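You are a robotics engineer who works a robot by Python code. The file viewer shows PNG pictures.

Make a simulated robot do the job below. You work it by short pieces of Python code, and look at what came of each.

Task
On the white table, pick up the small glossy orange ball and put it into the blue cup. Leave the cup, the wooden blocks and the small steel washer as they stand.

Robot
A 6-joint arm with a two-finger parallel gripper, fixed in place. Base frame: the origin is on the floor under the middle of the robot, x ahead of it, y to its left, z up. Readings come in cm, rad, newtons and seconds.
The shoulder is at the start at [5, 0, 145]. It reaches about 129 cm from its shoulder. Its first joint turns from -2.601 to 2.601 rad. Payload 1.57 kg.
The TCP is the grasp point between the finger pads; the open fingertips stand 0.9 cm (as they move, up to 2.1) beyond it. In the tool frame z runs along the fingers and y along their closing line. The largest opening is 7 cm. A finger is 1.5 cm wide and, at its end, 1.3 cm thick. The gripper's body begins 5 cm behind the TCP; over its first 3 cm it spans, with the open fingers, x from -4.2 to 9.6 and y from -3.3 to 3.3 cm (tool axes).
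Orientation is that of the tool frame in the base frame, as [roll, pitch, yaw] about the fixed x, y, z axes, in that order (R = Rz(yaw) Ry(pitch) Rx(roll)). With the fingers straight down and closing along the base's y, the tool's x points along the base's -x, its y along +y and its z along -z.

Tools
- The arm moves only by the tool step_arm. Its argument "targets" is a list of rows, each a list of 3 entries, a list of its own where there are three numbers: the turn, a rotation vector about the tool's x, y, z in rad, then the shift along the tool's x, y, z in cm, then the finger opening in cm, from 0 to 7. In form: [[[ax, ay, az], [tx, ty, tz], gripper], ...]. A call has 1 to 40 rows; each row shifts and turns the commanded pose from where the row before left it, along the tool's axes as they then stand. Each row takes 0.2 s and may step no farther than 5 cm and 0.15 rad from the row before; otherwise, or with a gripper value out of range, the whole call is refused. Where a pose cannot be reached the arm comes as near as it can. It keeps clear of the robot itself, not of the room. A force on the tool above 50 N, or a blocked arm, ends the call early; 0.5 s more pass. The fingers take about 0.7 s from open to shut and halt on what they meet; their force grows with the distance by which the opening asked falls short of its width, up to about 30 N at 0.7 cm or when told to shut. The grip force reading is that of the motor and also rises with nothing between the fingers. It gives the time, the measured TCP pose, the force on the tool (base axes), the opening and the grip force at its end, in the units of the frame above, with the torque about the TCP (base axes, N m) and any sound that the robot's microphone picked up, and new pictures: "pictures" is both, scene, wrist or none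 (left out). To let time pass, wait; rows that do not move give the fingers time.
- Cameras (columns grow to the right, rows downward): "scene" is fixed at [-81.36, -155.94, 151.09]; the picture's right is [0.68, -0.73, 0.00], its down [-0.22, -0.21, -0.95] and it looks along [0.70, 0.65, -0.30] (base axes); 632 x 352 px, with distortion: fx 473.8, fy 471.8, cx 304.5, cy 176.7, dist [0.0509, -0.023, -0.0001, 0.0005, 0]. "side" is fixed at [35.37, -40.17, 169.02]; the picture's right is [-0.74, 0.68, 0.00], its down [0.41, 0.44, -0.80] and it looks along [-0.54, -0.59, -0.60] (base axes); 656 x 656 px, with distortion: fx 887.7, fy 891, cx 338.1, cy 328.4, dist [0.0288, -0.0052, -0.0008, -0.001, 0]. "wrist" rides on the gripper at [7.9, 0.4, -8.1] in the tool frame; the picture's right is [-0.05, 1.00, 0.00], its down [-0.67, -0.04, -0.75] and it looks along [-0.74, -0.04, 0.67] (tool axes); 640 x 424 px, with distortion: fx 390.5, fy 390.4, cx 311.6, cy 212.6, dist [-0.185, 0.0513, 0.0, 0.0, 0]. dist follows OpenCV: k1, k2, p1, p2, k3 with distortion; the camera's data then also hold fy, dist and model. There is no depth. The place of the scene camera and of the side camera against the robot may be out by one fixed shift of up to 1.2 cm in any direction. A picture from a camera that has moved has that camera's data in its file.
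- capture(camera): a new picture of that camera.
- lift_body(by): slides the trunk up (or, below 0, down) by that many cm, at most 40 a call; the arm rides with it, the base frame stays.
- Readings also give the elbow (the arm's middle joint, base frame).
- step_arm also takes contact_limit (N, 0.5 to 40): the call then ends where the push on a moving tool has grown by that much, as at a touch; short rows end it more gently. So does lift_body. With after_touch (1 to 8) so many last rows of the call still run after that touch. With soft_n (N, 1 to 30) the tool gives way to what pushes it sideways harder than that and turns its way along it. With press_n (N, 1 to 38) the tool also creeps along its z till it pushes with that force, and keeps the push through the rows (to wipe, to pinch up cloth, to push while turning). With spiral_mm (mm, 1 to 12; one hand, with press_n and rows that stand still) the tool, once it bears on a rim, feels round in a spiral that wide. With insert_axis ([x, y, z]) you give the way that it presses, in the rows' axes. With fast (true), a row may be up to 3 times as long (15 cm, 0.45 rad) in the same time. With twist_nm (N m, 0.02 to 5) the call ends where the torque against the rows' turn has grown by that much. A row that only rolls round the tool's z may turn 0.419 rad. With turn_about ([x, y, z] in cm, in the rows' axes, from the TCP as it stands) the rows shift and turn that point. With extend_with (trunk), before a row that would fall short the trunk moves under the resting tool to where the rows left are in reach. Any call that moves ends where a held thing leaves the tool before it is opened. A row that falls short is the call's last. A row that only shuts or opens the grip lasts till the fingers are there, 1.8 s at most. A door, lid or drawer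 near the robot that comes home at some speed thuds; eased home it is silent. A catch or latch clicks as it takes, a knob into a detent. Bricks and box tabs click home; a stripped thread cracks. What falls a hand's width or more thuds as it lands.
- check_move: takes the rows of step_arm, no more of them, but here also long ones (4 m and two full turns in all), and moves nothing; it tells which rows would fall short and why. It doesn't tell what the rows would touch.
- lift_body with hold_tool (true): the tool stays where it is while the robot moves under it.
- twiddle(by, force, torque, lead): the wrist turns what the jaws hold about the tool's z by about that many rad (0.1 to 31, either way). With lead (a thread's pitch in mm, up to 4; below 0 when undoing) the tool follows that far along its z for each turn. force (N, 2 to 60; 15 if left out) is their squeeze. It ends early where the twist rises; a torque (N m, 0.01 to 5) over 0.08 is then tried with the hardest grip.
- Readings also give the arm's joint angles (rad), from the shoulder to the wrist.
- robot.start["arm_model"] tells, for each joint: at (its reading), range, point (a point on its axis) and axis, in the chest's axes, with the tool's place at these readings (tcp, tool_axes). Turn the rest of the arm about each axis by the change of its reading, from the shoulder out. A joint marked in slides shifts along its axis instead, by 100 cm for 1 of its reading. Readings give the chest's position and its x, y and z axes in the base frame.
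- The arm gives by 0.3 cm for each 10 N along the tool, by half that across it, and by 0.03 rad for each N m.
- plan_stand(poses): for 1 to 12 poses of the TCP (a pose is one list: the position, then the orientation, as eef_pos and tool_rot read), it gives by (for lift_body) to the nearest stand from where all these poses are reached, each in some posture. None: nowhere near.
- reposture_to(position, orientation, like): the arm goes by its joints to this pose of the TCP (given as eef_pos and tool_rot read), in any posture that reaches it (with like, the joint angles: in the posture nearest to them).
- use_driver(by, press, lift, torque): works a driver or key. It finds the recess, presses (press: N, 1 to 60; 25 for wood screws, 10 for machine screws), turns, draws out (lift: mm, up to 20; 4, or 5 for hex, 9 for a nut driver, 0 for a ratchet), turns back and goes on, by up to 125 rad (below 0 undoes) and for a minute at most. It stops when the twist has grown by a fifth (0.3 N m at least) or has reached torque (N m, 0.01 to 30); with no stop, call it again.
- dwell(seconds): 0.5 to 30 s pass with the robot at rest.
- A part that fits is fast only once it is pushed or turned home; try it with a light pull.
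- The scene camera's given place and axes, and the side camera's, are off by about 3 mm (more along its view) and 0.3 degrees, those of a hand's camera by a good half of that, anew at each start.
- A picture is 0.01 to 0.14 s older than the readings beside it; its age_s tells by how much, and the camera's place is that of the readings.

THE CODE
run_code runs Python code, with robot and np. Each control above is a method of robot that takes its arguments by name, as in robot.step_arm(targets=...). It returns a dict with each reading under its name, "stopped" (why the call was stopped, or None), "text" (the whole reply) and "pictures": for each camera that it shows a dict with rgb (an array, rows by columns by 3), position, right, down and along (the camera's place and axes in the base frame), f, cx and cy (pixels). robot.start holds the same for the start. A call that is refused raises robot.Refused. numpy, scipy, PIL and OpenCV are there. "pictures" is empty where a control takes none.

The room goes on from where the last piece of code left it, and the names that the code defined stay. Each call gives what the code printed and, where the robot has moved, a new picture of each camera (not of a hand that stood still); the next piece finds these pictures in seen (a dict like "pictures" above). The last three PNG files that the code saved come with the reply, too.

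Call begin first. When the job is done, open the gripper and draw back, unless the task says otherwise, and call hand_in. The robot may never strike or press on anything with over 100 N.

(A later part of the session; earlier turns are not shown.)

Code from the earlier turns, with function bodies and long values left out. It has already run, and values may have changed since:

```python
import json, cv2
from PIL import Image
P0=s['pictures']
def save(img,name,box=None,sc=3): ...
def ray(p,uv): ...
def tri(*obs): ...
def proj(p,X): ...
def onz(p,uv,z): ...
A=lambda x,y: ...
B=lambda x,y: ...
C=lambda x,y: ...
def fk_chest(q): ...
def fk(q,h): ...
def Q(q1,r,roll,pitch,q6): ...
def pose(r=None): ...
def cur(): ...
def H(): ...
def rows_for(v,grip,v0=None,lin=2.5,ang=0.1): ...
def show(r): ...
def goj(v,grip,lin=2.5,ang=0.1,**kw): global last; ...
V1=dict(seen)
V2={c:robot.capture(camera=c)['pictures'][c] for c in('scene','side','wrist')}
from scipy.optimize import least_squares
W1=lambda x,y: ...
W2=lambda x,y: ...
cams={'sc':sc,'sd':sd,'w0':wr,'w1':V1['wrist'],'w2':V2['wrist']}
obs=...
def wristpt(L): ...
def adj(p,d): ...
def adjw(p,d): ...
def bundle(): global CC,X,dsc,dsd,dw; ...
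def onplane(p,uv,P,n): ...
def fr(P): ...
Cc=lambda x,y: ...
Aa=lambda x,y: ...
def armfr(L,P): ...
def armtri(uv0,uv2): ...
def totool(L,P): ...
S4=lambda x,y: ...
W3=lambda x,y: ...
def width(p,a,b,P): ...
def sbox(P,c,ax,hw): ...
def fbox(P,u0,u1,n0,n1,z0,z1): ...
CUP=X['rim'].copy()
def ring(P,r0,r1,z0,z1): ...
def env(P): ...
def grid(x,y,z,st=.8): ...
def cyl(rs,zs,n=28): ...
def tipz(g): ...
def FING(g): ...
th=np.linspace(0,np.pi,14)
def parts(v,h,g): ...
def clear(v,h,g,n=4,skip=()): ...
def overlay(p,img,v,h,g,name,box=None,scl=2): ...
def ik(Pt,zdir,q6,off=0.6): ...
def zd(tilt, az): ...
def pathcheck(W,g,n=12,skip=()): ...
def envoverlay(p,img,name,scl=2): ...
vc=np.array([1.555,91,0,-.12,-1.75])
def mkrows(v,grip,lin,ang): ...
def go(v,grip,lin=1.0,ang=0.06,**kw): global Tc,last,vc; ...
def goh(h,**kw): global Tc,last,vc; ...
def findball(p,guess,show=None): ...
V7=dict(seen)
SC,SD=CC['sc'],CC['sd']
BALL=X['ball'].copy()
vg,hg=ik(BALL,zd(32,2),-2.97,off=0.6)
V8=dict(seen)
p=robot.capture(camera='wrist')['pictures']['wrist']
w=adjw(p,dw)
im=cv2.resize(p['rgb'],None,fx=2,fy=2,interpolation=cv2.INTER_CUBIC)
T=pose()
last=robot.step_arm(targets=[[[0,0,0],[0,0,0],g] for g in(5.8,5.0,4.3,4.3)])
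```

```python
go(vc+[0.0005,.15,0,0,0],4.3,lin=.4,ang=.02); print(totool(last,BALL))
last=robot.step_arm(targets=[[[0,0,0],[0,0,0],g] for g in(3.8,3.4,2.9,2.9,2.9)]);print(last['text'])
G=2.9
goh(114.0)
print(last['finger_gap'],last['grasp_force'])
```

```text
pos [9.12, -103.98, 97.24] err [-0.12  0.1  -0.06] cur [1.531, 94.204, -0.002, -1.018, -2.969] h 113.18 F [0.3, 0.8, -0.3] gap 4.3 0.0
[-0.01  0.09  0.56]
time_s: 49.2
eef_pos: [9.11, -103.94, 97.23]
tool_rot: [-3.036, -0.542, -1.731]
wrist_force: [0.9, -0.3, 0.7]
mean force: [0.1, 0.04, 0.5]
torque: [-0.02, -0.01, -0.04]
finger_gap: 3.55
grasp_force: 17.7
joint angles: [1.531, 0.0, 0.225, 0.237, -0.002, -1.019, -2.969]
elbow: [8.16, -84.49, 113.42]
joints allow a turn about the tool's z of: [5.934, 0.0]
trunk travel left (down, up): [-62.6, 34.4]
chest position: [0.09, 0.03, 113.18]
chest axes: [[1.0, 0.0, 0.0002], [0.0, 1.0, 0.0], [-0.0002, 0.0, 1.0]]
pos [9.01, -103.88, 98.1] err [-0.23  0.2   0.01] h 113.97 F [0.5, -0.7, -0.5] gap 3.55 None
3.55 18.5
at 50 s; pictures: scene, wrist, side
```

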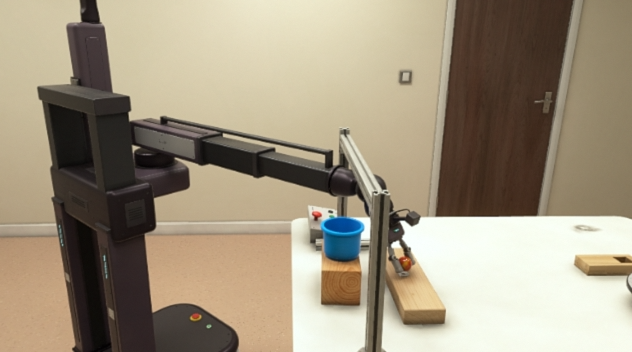

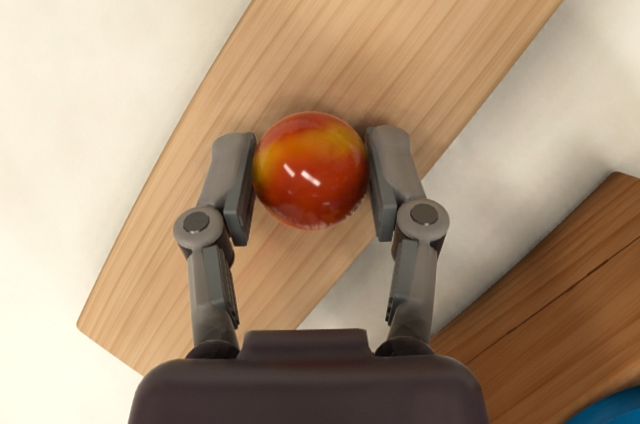

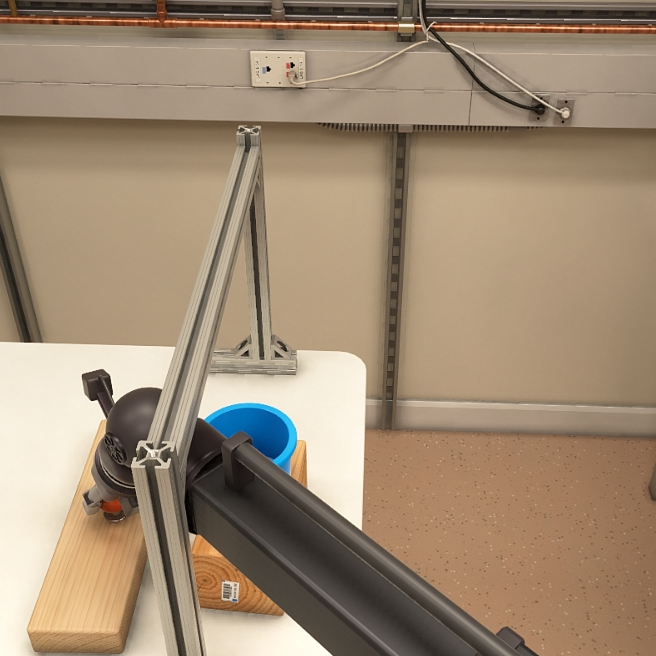

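```python
ok=go([1.534,93,0,-.75,-2.95],G,lin=.6,ang=.04,contact_limit=5) and go([1.542,92.5,0,-.6,-2.9],G,lin=.6,ang=.04,contact_limit=5) and goh(114.8)
print(clear(cur(),H(),3.55))
save(robot.capture(camera='side')['pictures']['side']['rgb'],'a.png',(0,380,330,656),3)
```

```text
pos [8.75, -106.52, 101.14] err [-0.15  0.04 -0.05] cur [1.536, 93.004, -0.002, -0.754, -2.943] h 113.97 F [-0.4, 0.3, 0.7] gap 3.55 18.2
pos [7.91, -107.78, 103.35] err [-0.17  0.05 -0.02] cur [1.543, 92.304, -0.007, -0.599, -2.894] h 113.78 F [-0.6, -0.2, -0.1] gap 3.55 17.8
pos [7.9, -107.69, 104.31] err [-0.18  0.14 -0.22] h 114.94 F [0.4, -0.4, -0.6] gap 3.55 None
[(1.91, 'boom', 'brk'), (2.38, 'hand', 'cup'), (2.97, 'boom', 'post'), (3.31, 'wrist', 'bar')]
at 54 s; pictures: scene, wrist, side, a.png
```

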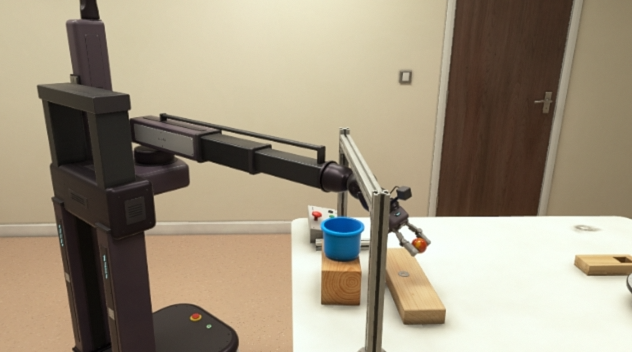

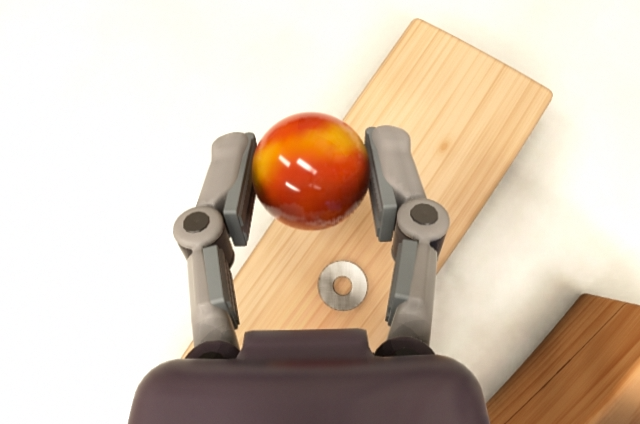

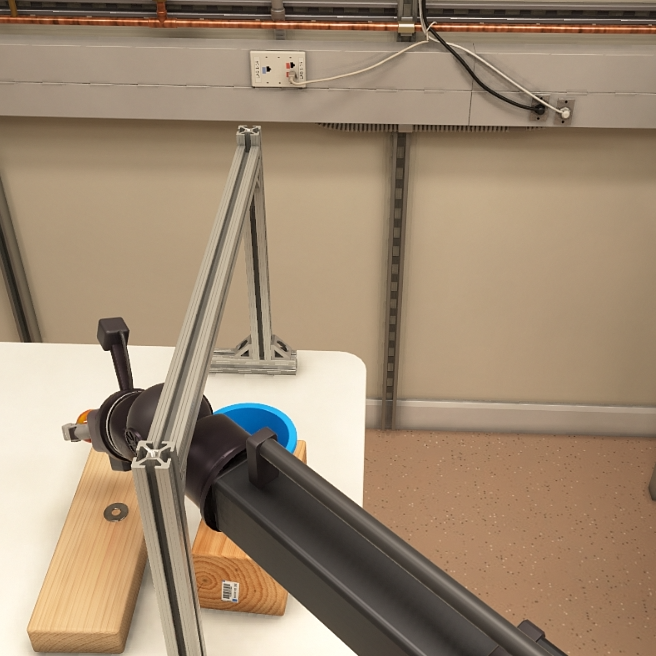

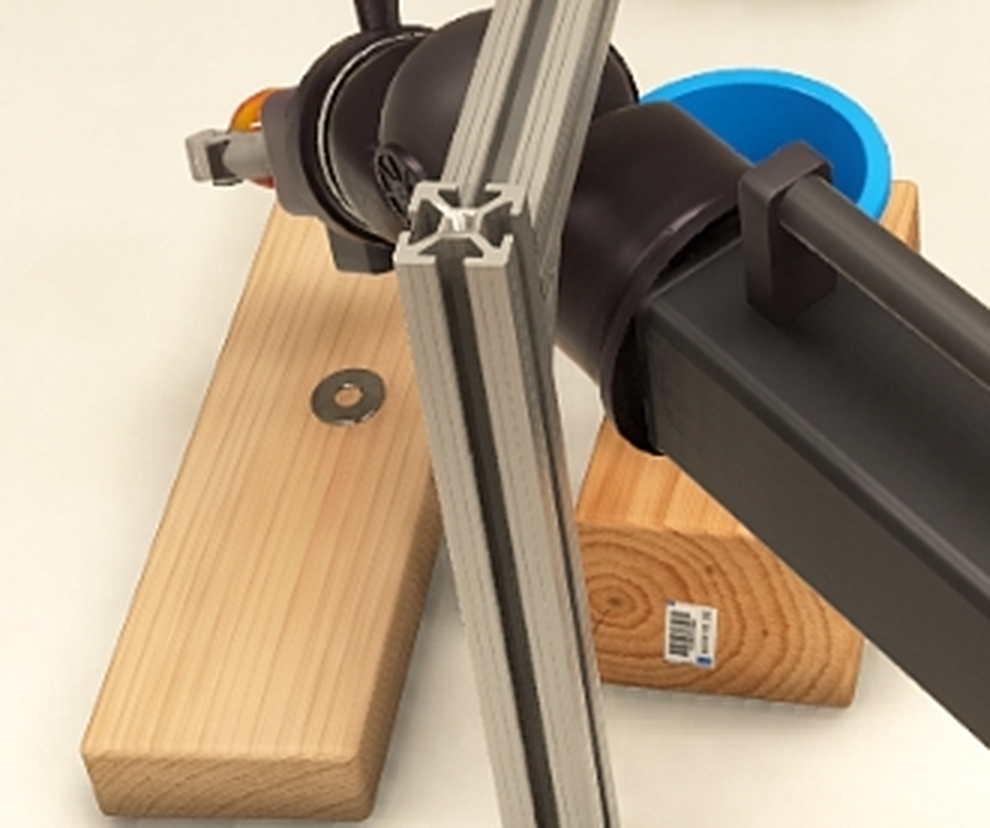

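```python
ok=(go([1.55,92.5,0,-.35,-1.9],G,contact_limit=5) and go([1.555,91,0,-.12,-1.75],G,contact_limit=5)
    and go([1.555,62,0,-.12,-1.75],G,contact_limit=5))
print(ok,clear(cur(),H(),3.55))
_F=FING
def FING(g):
    t=tipz(g); L=[]
    for a in np.linspace(0,1,6):
        y=(g/2+1.05)*(1-a)+1.4*a; z=(t-3.7)*(1-a)-5.2*a
        L+=[[x,sg*(y+dy),z] for x in(-.85,0,.85) for dy in(0,.7) for sg in(1,-1)]
    return np.concatenate([_F(g),np.array(L)])
for tilt in(18,22,26,30):
  for az in(20,35,45):
    for zb in(103,104):
        zdir=zd(tilt,az)
        Pt=np.r_[CUP[:2],zb]+np.r_[zdir[:2]/np.linalg.norm(zdir[:2]),0]*(105.8-zb)*np.tan(np.radians(tilt))
        def f(q6):
            v,h=ik(Pt,zdir,q6[0]); return [fk(Q(*v),h)[2,1]]
        q6=least_squares(f,[0.0]).x[0]; v,h=ik(Pt,zdir,q6)
        v2,h2=ik(Pt-zdir*(110.5-zb)/-zdir[2],zdir,q6)
        print(tilt,az,zb,v.round(2).tolist(),round(h,1),clear(v,h,4.2,4),'| up',clear(v2,h2,3.55,2))
```

```text
pos [7.15, -109.9, 108.42] err [-0.11  0.07 -0.04] cur [1.552, 92.304, -0.002, -0.354, -1.892] h 114.92 F [0.3, 0.1, -0.1] gap 3.55 18.0
pos [6.5, -109.34, 112.64] err [-0.2   0.13  0.05] cur [1.557, 90.904, -0.005, -0.124, -1.744] h 114.92 F [1.0, 0.1, -1.1] gap 3.55 17.8
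pos [6.09, -80.39, 112.69] err [-0.15  0.09  0.1 ] cur [1.559, 61.804, 0.007, -0.122, -1.756] h 114.92 F [0.0, 0.3, 0.9] gap 3.55 18.1
True [(5.93, 'fing', 'brk'), (6.18, 'hand', 'post'), (6.42, 'fing', 'post'), (7.2, 'fing', 'bar')]
18 20 103 [1.66, 88.78, 0.14, -1.29, -0.45] 121.4 [(-0.09, 'fing', 'cup'), (0.35, 'hand', 'cup'), (1.77, 'wrist', 'bar'), (1.97, 'fing', 'block')] | up [(0.85, 'hand', 'bar'), (1.93, 'fing', 'cup')]
18 20 104 [1.66, 88.48, 0.14, -1.29, -0.46] 122.4 [(-0.0, 'fing', 'cup'), (1.35, 'hand', 'cup'), (1.96, 'hand', 'bar'), (2.07, 'wrist', 'bar')] | up [(0.85, 'hand', 'bar'), (1.93, 'fing', 'cup')]
18 35 103 [1.67, 89.49, 0.21, -1.33, -0.73] 121.4 [(-0.09, 'fing', 'cup'), (0.35, 'hand', 'cup'), (1.97, 'fing', 'block'), (2.17, 'wrist', 'bar')] | up [(1.35, 'hand', 'bar'), (1.92, 'fing', 'cup')]
18 35 104 [1.67, 89.24, 0.21, -1.33, -0.74] 122.4 [(-0.0, 'fing', 'cup'), (1.35, 'hand', 'cup'), (2.26, 'hand', 'bar'), (2.49, 'wrist', 'bar')] | up [(1.36, 'hand', 'bar'), (1.92, 'fing', 'cup')]
18 45 103 [1.68, 90.11, 0.25, -1.38, -0.91] 121.4 [(-0.09, 'fing', 'cup'), (0.35, 'hand', 'cup'), (1.97, 'fing', 'block'), (2.24, 'wrist', 'bar')] | up [(1.69, 'hand', 'bar'), (1.92, 'fing', 'cup')]
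18 45 104 [1.68, 89.91, 0.25, -1.38, -0.92] 122.4 [(-0.0, 'fing', 'cup'), (1.35, 'hand', 'cup'), (2.32, 'hand', 'bar'), (2.56, 'wrist', 'bar')] | up [(1.69, 'hand', 'bar'), (1.92, 'fing', 'cup')]
22 20 103 [1.66, 87.84, 0.17, -1.22, -0.47] 120.9 [(-0.13, 'fing', 'cup'), (0.06, 'hand', 'cup'), (1.95, 'fing', 'block'), (2.77, 'wrist', 'bar')] | up [(1.85, 'hand', 'bar'), (1.87, 'fing', 'cup')]
22 20 104 [1.66, 87.47, 0.17, -1.23, -0.47] 121.9 [(-0.0, 'fing', 'cup'), (1.06, 'hand', 'cup'), (2.87, 'hand', 'bar'), (2.95, 'fing', 'block')] | up [(1.85, 'hand', 'bar'), (1.87, 'fing', 'cup')]
22 35 103 [1.68, 88.7, 0.26, -1.28, -0.75] 120.9 [(-0.13, 'fing', 'cup'), (0.06, 'hand', 'cup'), (1.95, 'fing', 'block'), (3.16, 'cam', 'cup')] | up [(1.86, 'fing', 'cup'), (2.37, 'hand', 'bar')]
22 35 104 [1.68, 88.39, 0.26, -1.29, -0.76] 121.9 [(-0.0, 'fing', 'cup'), (1.06, 'hand', 'cup'), (2.95, 'fing', 'block'), (3.27, 'hand', 'bar')] | up [(1.86, 'fing', 'cup'), (2.37, 'hand', 'bar')]
22 45 103 [1.68, 89.46, 0.31, -1.34, -0.94] 120.9 [(-0.13, 'fing', 'cup'), (0.06, 'hand', 'cup'), (1.95, 'fing', 'block'), (3.16, 'cam', 'cup')] | up [(1.85, 'fing', 'cup'), (2.68, 'hand', 'bar')]
22 45 104 [1.69, 89.21, 0.31, -1.34, -0.94] 121.9 [(-0.0, 'fing', 'cup'), (1.06, 'hand', 'cup'), (2.95, 'fing', 'block'), (3.34, 'hand', 'bar')] | up [(1.86, 'fing', 'cup'), (2.69, 'hand', 'bar')]
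26 20 103 [1.67, 86.94, 0.21, -1.16, -0.49] 120.4 [(-0.26, 'hand', 'cup'), (-0.25, 'fing', 'cup'), (1.94, 'fing', 'block'), (2.79, 'cam', 'cup')] | up [(1.81, 'fing', 'cup'), (2.75, 'hand', 'bar')]
26 20 104 [1.67, 86.5, 0.21, -1.16, -0.49] 121.4 [(-0.01, 'fing', 'cup'), (0.74, 'hand', 'cup'), (2.94, 'fing', 'block'), (3.81, 'hand', 'bar')] | up [(1.82, 'fing', 'cup'), (2.75, 'hand', 'bar')]
26 35 103 [1.68, 87.95, 0.31, -1.24, -0.78] 120.4 [(-0.26, 'hand', 'cup'), (-0.25, 'fing', 'cup'), (1.94, 'fing', 'block'), (2.79, 'cam', 'cup')] | up [(1.8, 'fing', 'cup'), (3.36, 'hand', 'bar')]
26 35 104 [1.69, 87.59, 0.31, -1.24, -0.78] 121.4 [(-0.01, 'fing', 'cup'), (0.74, 'hand', 'cup'), (2.94, 'fing', 'block'), (3.89, 'cam', 'cup')] | up [(1.81, 'fing', 'cup'), (3.36, 'hand', 'bar')]
26 45 103 [1.69, 88.85, 0.37, -1.3, -0.96] 120.4 [(-0.26, 'hand', 'cup'), (-0.25, 'fing', 'cup'), (1.94, 'fing', 'block'), (2.79, 'cam', 'cup')] | up [(1.8, 'fing', 'cup'), (3.67, 'hand', 'bar')]
26 45 104 [1.7, 88.55, 0.37, -1.3, -0.96] 121.4 [(-0.01, 'fing', 'cup'), (0.74, 'hand', 'cup'), (2.94, 'fing', 'block'), (3.89, 'cam', 'cup')] | up [(1.8, 'fing', 'cup'), (3.67, 'hand', 'bar')]
30 20 103 [1.67, 86.1, 0.25, -1.1, -0.51] 119.7 [(-0.4, 'hand', 'cup'), (-0.24, 'fing', 'cup'), (1.93, 'fing', 'block'), (2.38, 'cam', 'cup')] | up [(1.79, 'fing', 'cup'), (3.67, 'hand', 'bar')]
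30 20 104 [1.67, 85.58, 0.25, -1.1, -0.51] 120.7 [(-0.08, 'fing', 'cup'), (0.4, 'hand', 'cup'), (2.93, 'fing', 'block'), (3.54, 'cam', 'cup')] | up [(1.79, 'fing', 'cup'), (3.67, 'hand', 'bar')]
30 35 103 [1.69, 87.26, 0.37, -1.19, -0.8] 119.7 [(-0.4, 'hand', 'cup'), (-0.24, 'fing', 'cup'), (1.93, 'fing', 'block'), (2.38, 'cam', 'cup')] | up [(1.77, 'fing', 'cup'), (4.3, 'hand', 'bar')]
30 35 104 [1.69, 86.83, 0.37, -1.19, -0.81] 120.7 [(-0.08, 'fing', 'cup'), (0.4, 'hand', 'cup'), (2.93, 'fing', 'block'), (3.54, 'cam', 'cup')] | up [(1.78, 'fing', 'cup'), (4.31, 'hand', 'bar')]
30 45 103 [1.7, 88.28, 0.43, -1.26, -0.98] 119.7 [(-0.4, 'hand', 'cup'), (-0.24, 'fing', 'cup'), (1.93, 'fing', 'block'), (2.38, 'cam', 'cup')] | up [(1.77, 'fing', 'cup'), (4.61, 'hand', 'bar')]
30 45 104 [1.71, 87.93, 0.43, -1.26, -0.99] 120.7 [(-0.08, 'fing', 'cup'), (0.4, 'hand', 'cup'), (2.93, 'fing', 'block'), (3.54, 'cam', 'cup')] | up [(1.77, 'fing', 'cup'), (4.62, 'hand', 'bar')]
at 73 s; pictures: scene, wrist, side
```

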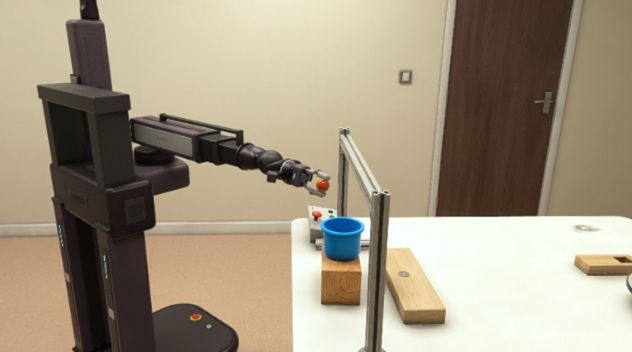

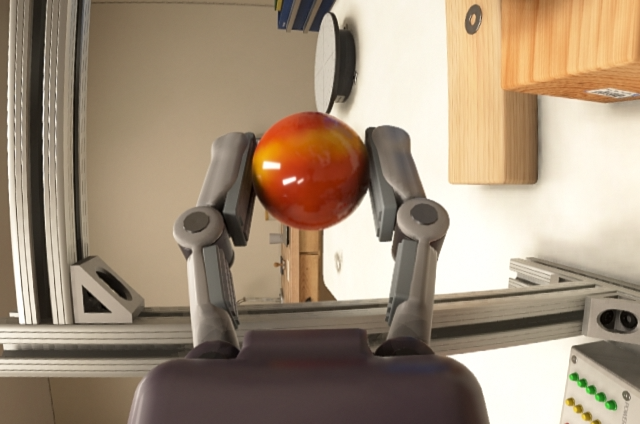

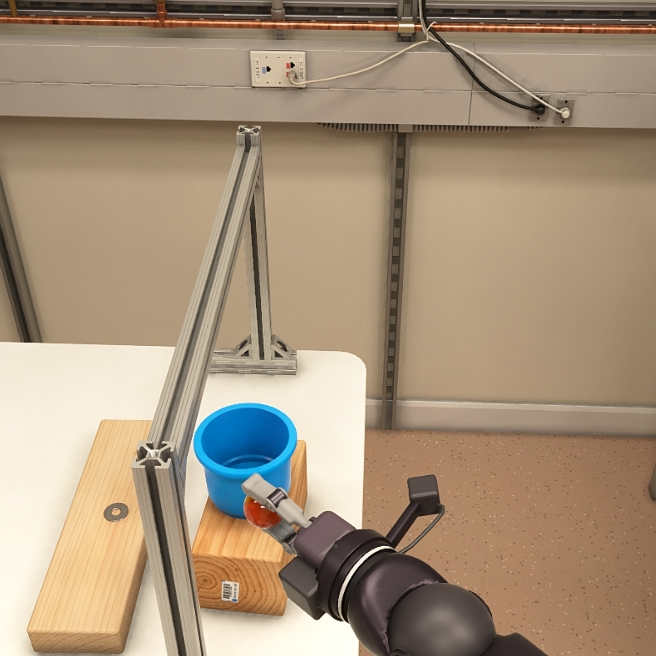

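```python
_parts=parts
BS=cyl(1.78*np.sin(th),1.78*np.cos(th),16)+[0,0,.55]
HOLD=True
def parts(v,h,g):
    d=_parts(v,h,g)
    if HOLD: T=fk(Q(*v),h); d['ball']=BS@T[:3,:3].T+T[:3,3]
    return d
ZD=zd(22,45); hd=np.r_[ZD[:2]/np.linalg.norm(ZD[:2]),0]; sdv=np.array([-hd[1],hd[0],0])
def cupcfg(a,z,b=0):
    Pt=np.r_[CUP[:2],z]+a*hd+b*sdv
    def f(q6):
        v,h=ik(Pt,ZD,q6[0],.55); return [fk(Q(*v),h)[2,1]]
    return ik(Pt,ZD,least_squares(f,[-.9]).x[0],.55)
c1=cupcfg(-10,110.5)
vback=np.array([1.70,60,0,-.2,-1.75])
W=[(vc,H()),(vback,H()),(vback,c1[1]),(c1[0]+[-.04,-12,0,0,0],c1[1]),c1,cupcfg(-1,110.5),cupcfg(-1,107.7),cupcfg(.3,107.7),cupcfg(.3,106),cupcfg(.8,106),cupcfg(.8,103.8)]
pathcheck(W,3.55,n=10)
```

```text
[ 1.7  60.    0.   -0.2  -1.75] 114.9 [(5.62, 0.0, ('fing', 'brk')), (5.84, 0.0, ('hand', 'post')), (5.94, 0.0, ('ball', 'post')), (6.12, 0.0, ('fing', 'post'))]
[ 1.7  60.    0.   -0.2  -1.75] 128.4 [(9.41, 0.0, ('ball', 'cup')), (9.64, 0.0, ('fing', 'cup')), (12.0, 0.0, ('fing', 'block')), (12.55, 0.7, ('fing', 'bar'))]
[ 1.749 71.002  0.329 -1.368 -1.038] 128.4 [(9.69, 0.8, ('fing', 'cup')), (10.39, 0.7, ('ball', 'cup')), (12.36, 0.2, ('fing', 'bar')), (12.58, 1.0, ('fing', 'ctrl'))]
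[ 1.789 83.002  0.329 -1.368 -1.038] 128.4 [(4.1, 1.0, ('ball', 'cup')), (4.5, 1.0, ('fing', 'cup')), (10.24, 1.0, ('hand', 'bar')), (10.27, 1.0, ('ball', 'block'))]
[ 1.703 88.163  0.311 -1.341 -0.954] 128.4 [(1.53, 0.6, ('ball', 'cup')), (1.79, 0.6, ('fing', 'cup')), (1.93, 1.0, ('hand', 'bar')), (6.06, 1.0, ('wrist', 'bar'))]
[ 1.703 88.163  0.311 -1.341 -0.954] 125.6 [(0.56, 1.0, ('fing', 'cup')), (1.3, 1.0, ('ball', 'cup')), (1.93, 0.0, ('hand', 'bar')), (4.72, 1.0, ('hand', 'cup'))]
[ 1.691 88.959  0.308 -1.338 -0.942] 125.6 [(0.56, 0.0, ('fing', 'cup')), (1.3, 0.0, ('ball', 'cup')), (2.35, 1.0, ('hand', 'bar')), (4.11, 1.0, ('wrist', 'bar'))]
[ 1.691 88.959  0.308 -1.338 -0.942] 123.9 [(0.32, 1.0, ('fing', 'cup')), (1.92, 0.4, ('ball', 'cup')), (2.35, 0.0, ('hand', 'bar')), (3.01, 1.0, ('hand', 'cup'))]
[ 1.687 89.268  0.307 -1.336 -0.938] 123.9 [(0.32, 0.0, ('fing', 'cup')), (1.42, 1.0, ('ball', 'cup')), (2.52, 1.0, ('hand', 'bar')), (3.01, 0.0, ('hand', 'cup'))]
[ 1.687 89.268  0.307 -1.336 -0.938] 121.7 [(0.27, 0.2, ('fing', 'cup')), (0.81, 1.0, ('hand', 'cup')), (1.42, 0.0, ('ball', 'cup')), (2.33, 1.0, ('ball', 'block'))]
at 73 s; pictures: none, as the robot has not moved
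```

```python
c1=cupcfg(-10,110.9); c2=cupcfg(-3,110.9)
ok=go(vback,G,lin=2) and goh(c1[1]) and go(c1[0]+[-.04,-12,0,0,0],G,lin=2,ang=.08) and go(c1[0],G,lin=1.5)
V9={c:robot.capture(camera=c)['pictures'][c] for c in('wrist',)};L9=last
ok=ok and go(c2[0],G,lin=.8,contact_limit=3)
print(ok,clear(cur(),H(),3.55))
envoverlay(adjw(V9['wrist'],dw),V9['wrist']['rgb'],'a.png')
V10={c:robot.capture(camera=c)['pictures'][c] for c in('wrist','scene','side')};L10=last
envoverlay(adjw(V10['wrist'],dw),V10['wrist']['rgb'],'b.png')
save(V10['scene']['rgb'],'c.png',(260,120,420,310),6)
```

```text
pos [-5.2, -77.65, 111.21] err [-0.09 -0.05  0.08] cur [1.7, 60.104, 0.0, -0.204, -1.747] h 114.92 F [-0.5, -0.2, 0.0] gap 3.55 17.8
pos [-5.32, -77.62, 125.08] err [-0.21 -0.02  0.18] h 128.69 F [0.2, -0.1, -1.1] gap 3.55 None
pos [-2.58, -74.74, 111.51] err [-0.07 -0.13  0.17] cur [1.751, 71.204, 0.33, -1.374, -1.037] h 128.83 F [-0.4, 0.5, -0.1] gap 3.55 18.3
pos [-8.36, -86.18, 111.48] err [-0.28 -0.21 -0.  ] cur [1.791, 83.504, 0.323, -1.372, -1.033] h 128.83 F [-0.3, 0.4, -1.4] gap 3.55 18.2
pos [-3.11, -90.92, 111.63] err [ 0.02 -0.    0.15] cur [1.721, 86.904, 0.316, -1.346, -0.969] h 128.78 F [-0.6, 0.2, -0.8] gap 3.55 17.3
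True [(2.13, 'ball', 'cup'), (2.22, 'fing', 'cup'), (3.59, 'hand', 'bar'), (7.49, 'fing', 'bar')]
at 87 s; pictures: scene, wrist, side, a.png, b.png, c.png
```

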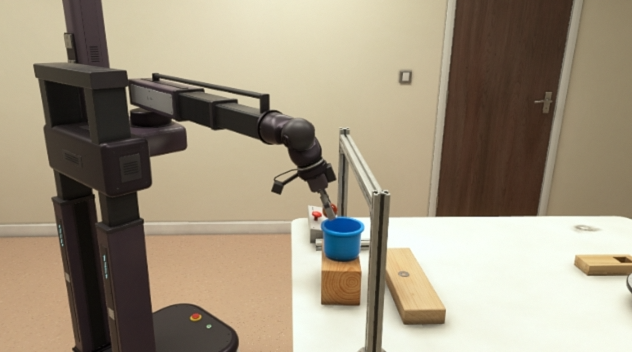

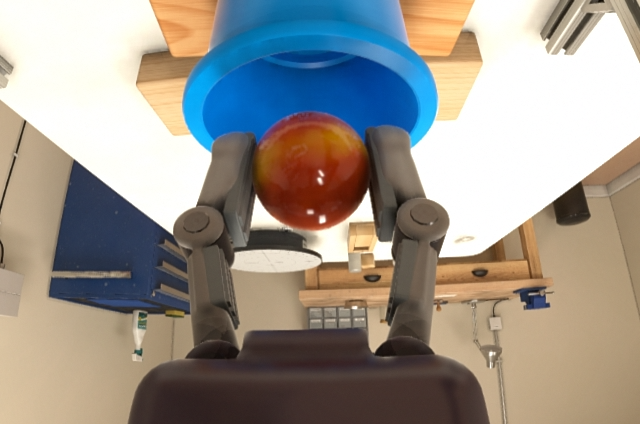

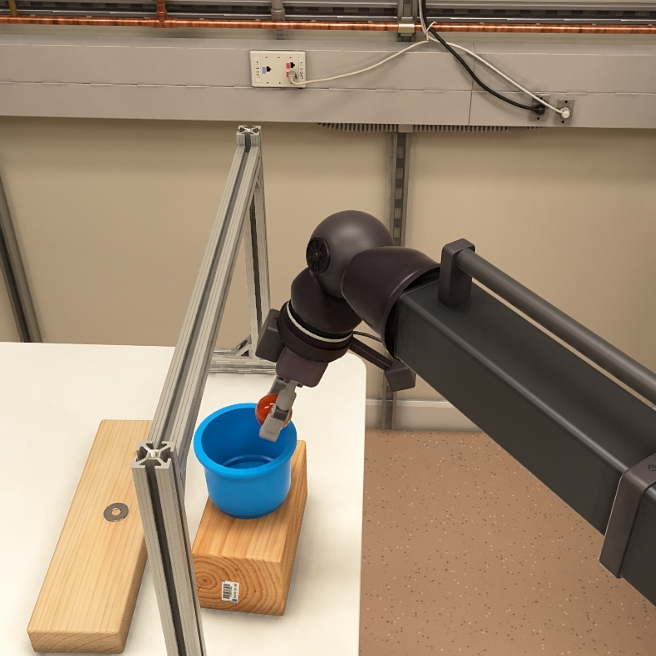

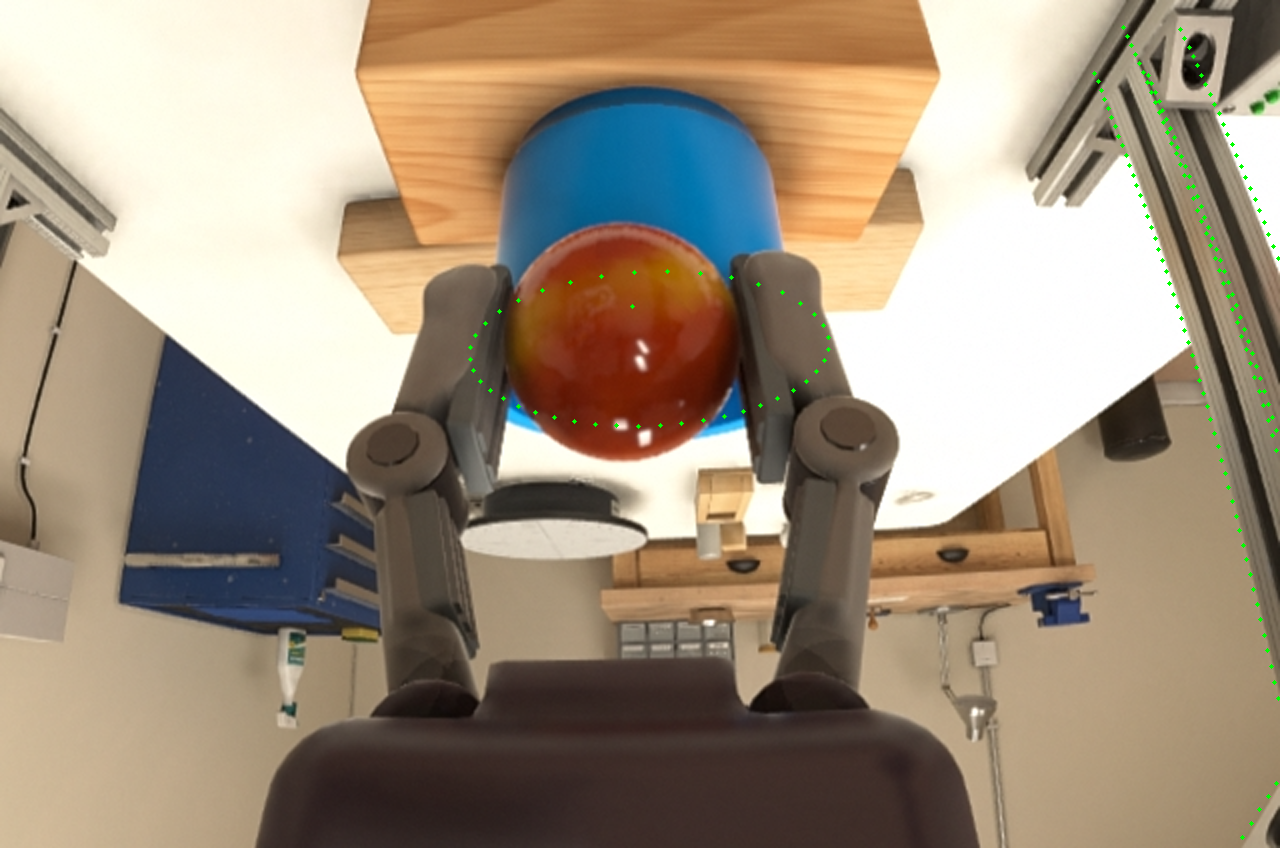

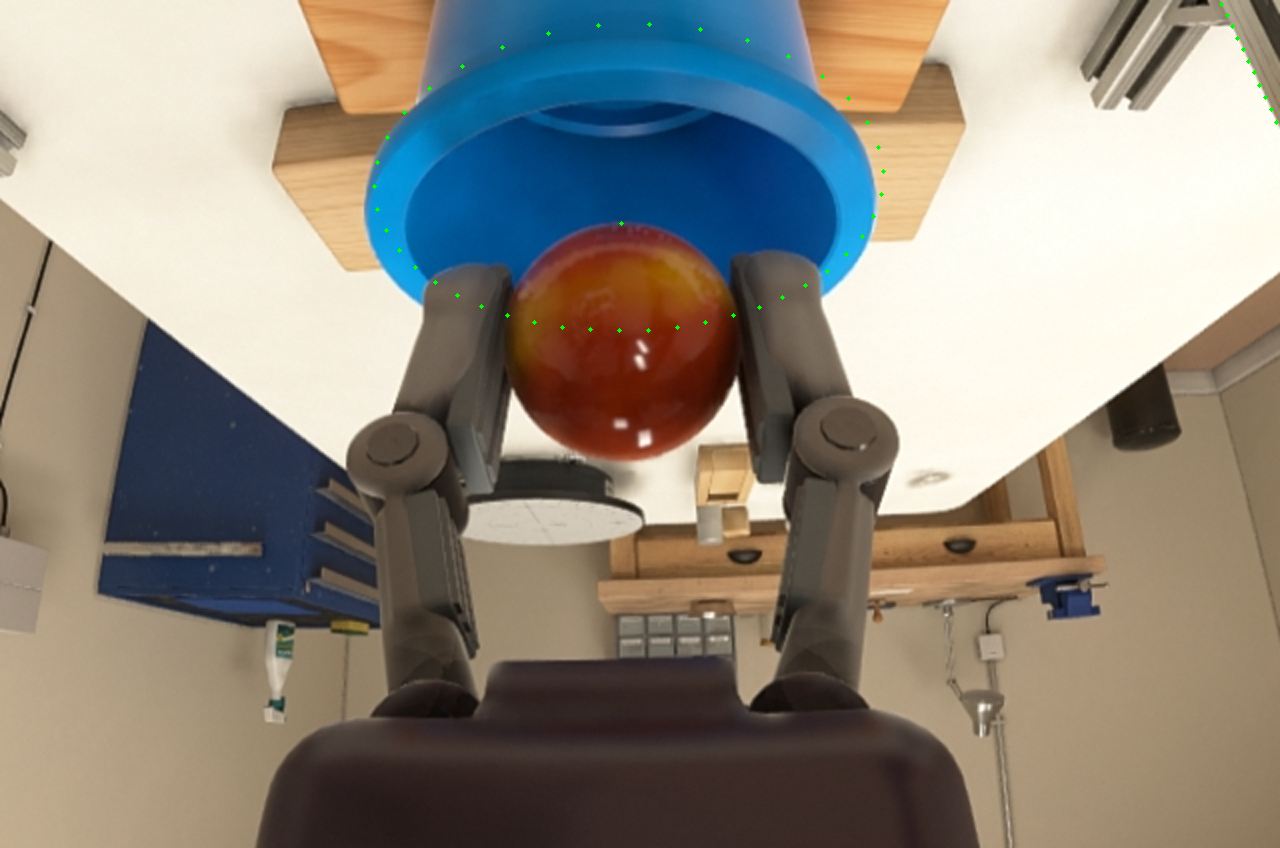

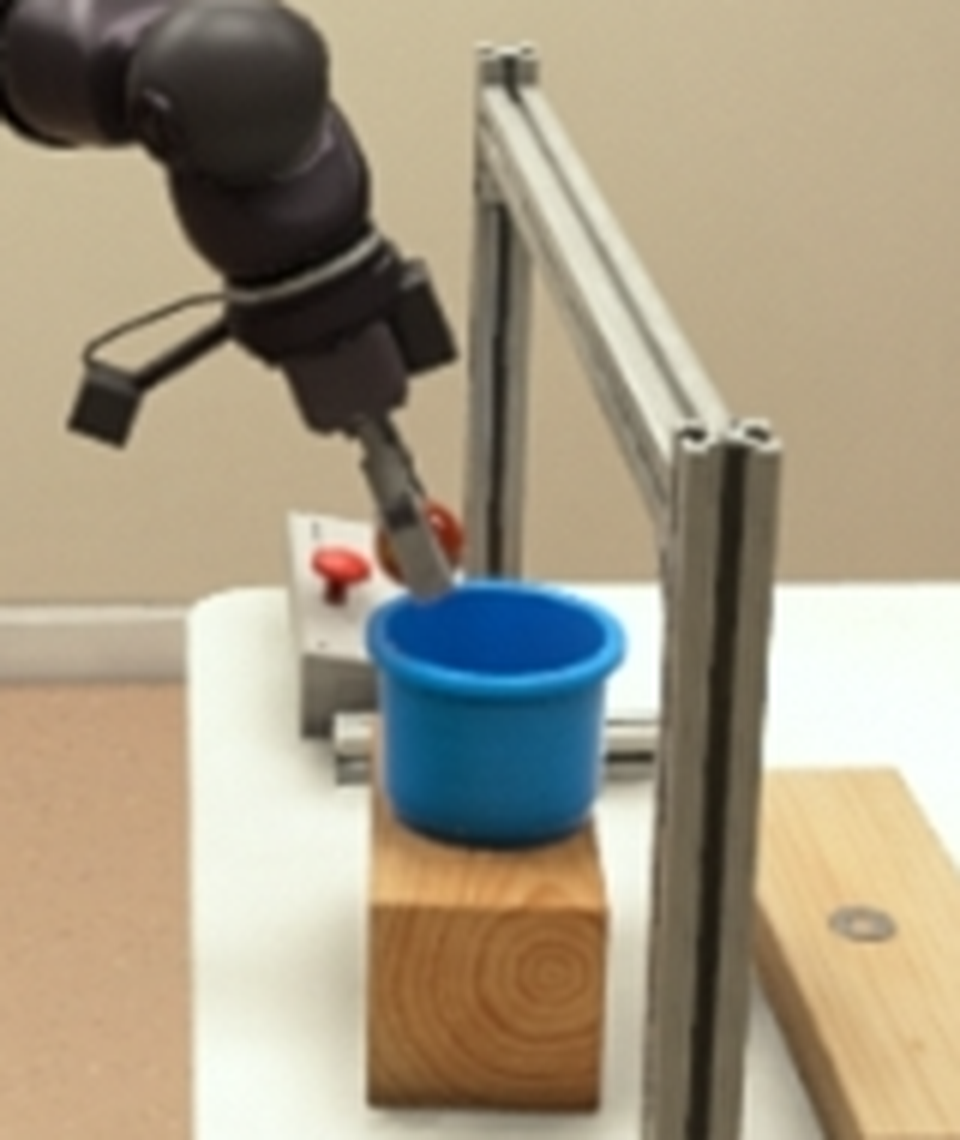

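```python
from scipy.ndimage import map_coordinates,gaussian_filter
def circ(c,r,a): return np.stack([c[0]+r*np.cos(a),c[1]+r*np.sin(a),c[2]+0*a],1)
views=[(adjw(V10['wrist'],dw),V10['wrist']['rgb'],9),(adjw(V2['wrist'],dw),V2['wrist']['rgb'],3),(adjw(V1['wrist'],dw),V1['wrist']['rgb'],3),(SD,P0['side']['rgb'],3),(SC,P0['scene']['rgb'],1.5)]
x=np.r_[CUP[:2],107.2,4.33]
for it in range(3):
    E=[]
    for p,img,wd in views:
        g=gaussian_filter(img[...,1].astype(float),.6); a=np.arange(0,6.28,.08)
        q=proj(p,circ(x,x[3],a)); t=proj(p,circ(x,x[3],a+.01))-q; t/=np.linalg.norm(t,axis=1)[:,None]; n_=np.stack([t[:,1],-t[:,0]],1)
        n_*=np.sign(((q-q.mean(0))*n_).sum(1))[:,None]; pts=[]
        for qq,m in zip(q,n_):
            ss=np.arange(-wd,wd+.01,.2); xy=qq+ss[:,None]*m
            pr=map_coordinates(g,[xy[:,1],xy[:,0]],order=1); rr=map_coordinates(img[...,0].astype(float),[xy[:,1],xy[:,0]],order=1); bb=map_coordinates(img[...,2].astype(float),[xy[:,1],xy[:,0]],order=1)
            if (bb-rr).min()<60: continue
            d=np.gradient(pr); i=d.argmax()
            if 0<i<len(ss)-1 and d[i]>1: pts.append(xy[i])
        E.append(np.array(pts))
    def f(x):
        out=[]
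        for (p,_,_),pts in zip(views,E):
            C_=proj(p,circ(x,x[3],np.linspace(0,6.2832,1500)))
            out+=list(np.linalg.norm(pts[:,None]-C_[None],axis=2).min(1))
        return np.array(out)
    o=least_squares(f,x,loss='soft_l1',f_scale=.7,diff_step=None,x_scale=.1,jac='3-point');x=o.x
    print(x.round(2),[len(e) for e in E],np.median(o.fun).round(2))
ims=[]
for (p,img,_),pts in zip(views[:4],E):
    im=cv2.resize(img,None,fx=3,fy=3,interpolation=cv2.INTER_CUBIC);q=(proj(p,circ(x,x[3],np.arange(0,6.28,.1)))+.5)*3
    for a,b in q: cv2.circle(im,(int(a),int(b)),2,(255,0,0),-1)
    c=q.mean(0);hw=max(np.ptp(q[:,0])*.7,100)
    ims.append(Image.fromarray(im).crop((int(c[0]-hw),int(c[1]-hw*.75),int(c[0]+hw),int(c[1]+hw*.75))).resize((600,450)))
M=Image.new('RGB',(1200,900))
for i,im in enumerate(ims): M.paste(im,(600*(i%2),450*(i//2)))
M.save('a.png');RIM=x
```

```text
[ -0.9  -93.31 107.38   4.3 ] [37, 79, 69, 79, 78] 0.37
[ -0.89 -93.37 107.43   4.28] [44, 65, 75, 79, 62] 0.45
[ -0.89 -93.38 107.44   4.28] [45, 63, 71, 78, 59] 0.52
at 87 s; pictures: a.png
```

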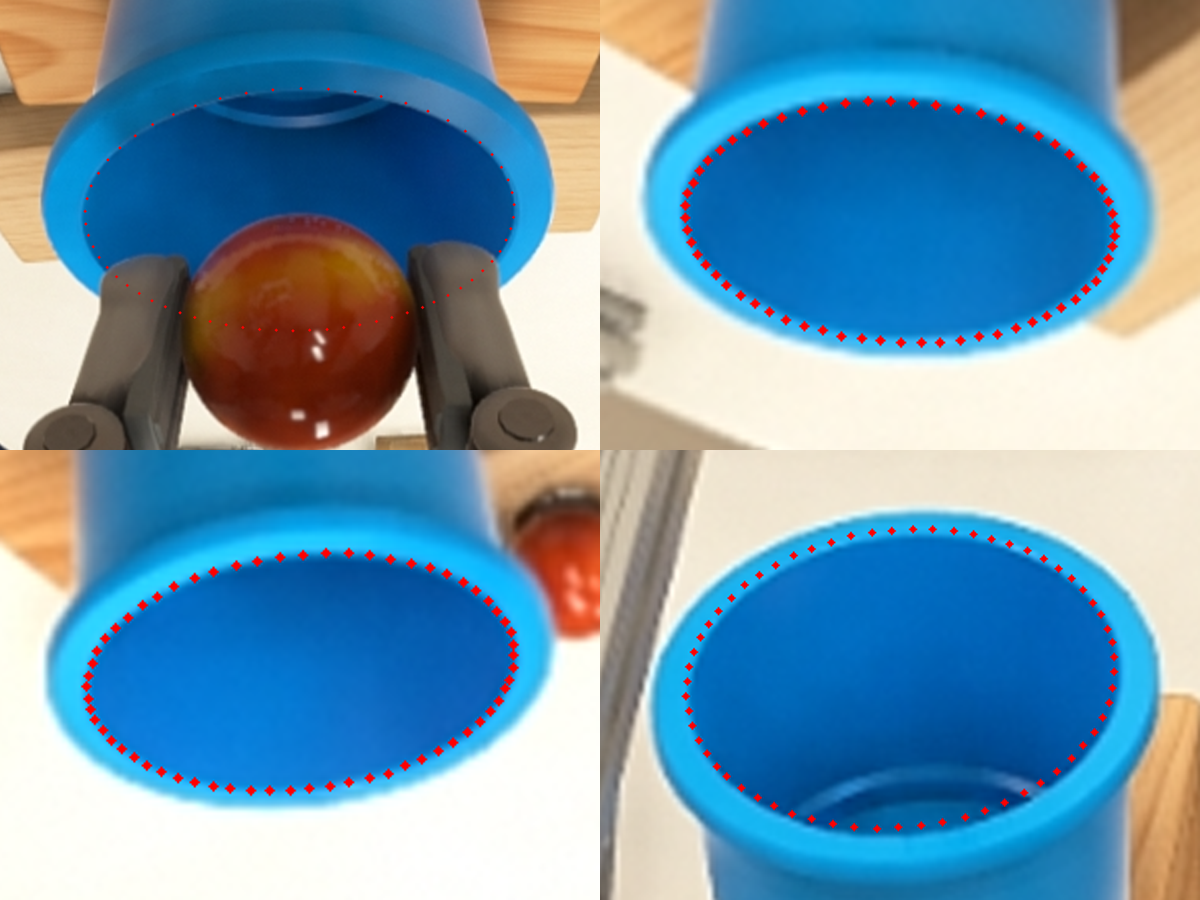

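```python
CUP=np.array([RIM[0],RIM[1],107.4])
_env=env
def env(P):
    d=_env(P); d['cup']=np.minimum.reduce([ring(P,4.25,5.15,106.4,107.45),ring(P,4.1,4.5,104,107.2),ring(P,3.9,4.5,99.6,104),ring(P,-4.4,4.4,99.6,100.3)]); return d
Wc=[cupcfg(-1,110.9),cupcfg(-1,109.3),cupcfg(-.1,109.3),cupcfg(-.1,107.9),cupcfg(.7,107.9)]
pathcheck([(vc,H())]+Wc+[cupcfg(.7,104.2)],3.55,n=8)
def ballpos():
    T=pose();P=T[:3,3]+.55*T[:3,2];return np.array([(P-CUP)@hd,(P-CUP)@sdv,P[2]]).round(2)
ok=go(Wc[0][0],G,lin=.5,contact_limit=2.5); print(ballpos())
ok=ok and goh(Wc[1][1],contact_limit=2.5); print(ballpos())
ok=ok and go(Wc[2][0],G,lin=.4,contact_limit=2.5); print(ballpos())
ok=ok and goh(Wc[3][1],contact_limit=2.5); print(ballpos())
ok=ok and go(Wc[4][0],G,lin=.4,contact_limit=2.5); print(ballpos())
print(ok,clear(cur(),H(),3.55))
save(robot.capture(camera='scene')['pictures']['scene']['rgb'],'a.png',(260,120,420,310),6)
save(robot.capture(camera='side')['pictures']['side']['rgb'],'b.png',(150,280,400,560),4)
```

```text
[ 1.703 88.363  0.311 -1.341 -0.954] 128.8 [(1.63, 1.0, ('hand', 'bar')), (1.87, 0.0, ('ball', 'cup')), (1.96, 0.0, ('fing', 'cup')), (6.11, 1.0, ('wrist', 'bar'))]
[ 1.703 88.363  0.311 -1.341 -0.954] 127.2 [(1.0, 1.0, ('fing', 'cup')), (1.63, 0.0, ('hand', 'bar')), (1.96, 1.0, ('ball', 'cup')), (5.59, 1.0, ('wrist', 'bar'))]
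[ 1.695 88.912  0.309 -1.339 -0.946] 127.2 [(1.0, 0.0, ('fing', 'cup')), (1.76, 1.0, ('hand', 'bar')), (1.96, 0.0, ('ball', 'cup')), (4.72, 1.0, ('wrist', 'bar'))]
[ 1.695 88.912  0.309 -1.339 -0.946] 125.8 [(0.84, 0.75, ('fing', 'cup')), (1.76, 0.0, ('hand', 'bar')), (2.29, 1.0, ('ball', 'cup')), (4.41, 1.0, ('wrist', 'bar'))]
[ 1.688 89.406  0.307 -1.337 -0.939] 125.8 [(0.49, 1.0, ('fing', 'cup')), (1.69, 1.0, ('ball', 'cup')), (1.79, 1.0, ('hand', 'bar')), (3.61, 1.0, ('wrist', 'bar'))]
[ 1.688 89.406  0.307 -1.337 -0.939] 122.1 [(0.29, 0.88, ('fing', 'cup')), (0.96, 1.0, ('hand', 'cup')), (1.44, 1.0, ('ball', 'cup')), (1.79, 0.0, ('hand', 'bar'))]
pos [-1.83, -92.6, 111.48] err [-0.09 -0.07  0.05] cur [1.705, 88.304, 0.311, -1.34, -0.951] h 128.78 F [0.3, -0.7, -0.3] gap 3.55 17.6
[-1.0100e+00 -1.1000e-01  1.1097e+02]
pos [-1.81, -92.57, 110.02] err [-0.07 -0.04  0.12] h 127.25 F [0.1, -0.2, -0.8] gap 3.55 None
[-1.0200e+00 -8.0000e-02  1.0951e+02]
pos [-1.22, -93.31, 109.82] err [-0.12 -0.14 -0.08] cur [1.696, 89.004, 0.311, -1.339, -0.944] h 127.13 F [0.3, 0.0, 0.4] gap 3.55 17.9
[-8.0000e-02 -1.8000e-01  1.0931e+02]
pos [-1.15, -93.2, 108.57] err [-0.05 -0.03 -0.07] h 125.87 F [0.4, -0.1, -1.2] gap 3.55 None
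[-1.1000e-01 -6.0000e-02  1.0806e+02]
pos [-0.61, -93.73, 108.55] err [-0.07  0.    0.03] cur [1.688, 89.304, 0.309, -1.337, -0.935] h 125.87 F [0.2, -0.1, -0.9] gap 3.55 17.6
[ 6.5000e-01 -5.0000e-02  1.0804e+02]
True [(0.43, 'fing', 'cup'), (1.77, 'ball', 'cup'), (1.83, 'hand', 'bar'), (3.71, 'wrist', 'bar')]
at 93 s; pictures: scene, wrist, side, a.png, b.png
```

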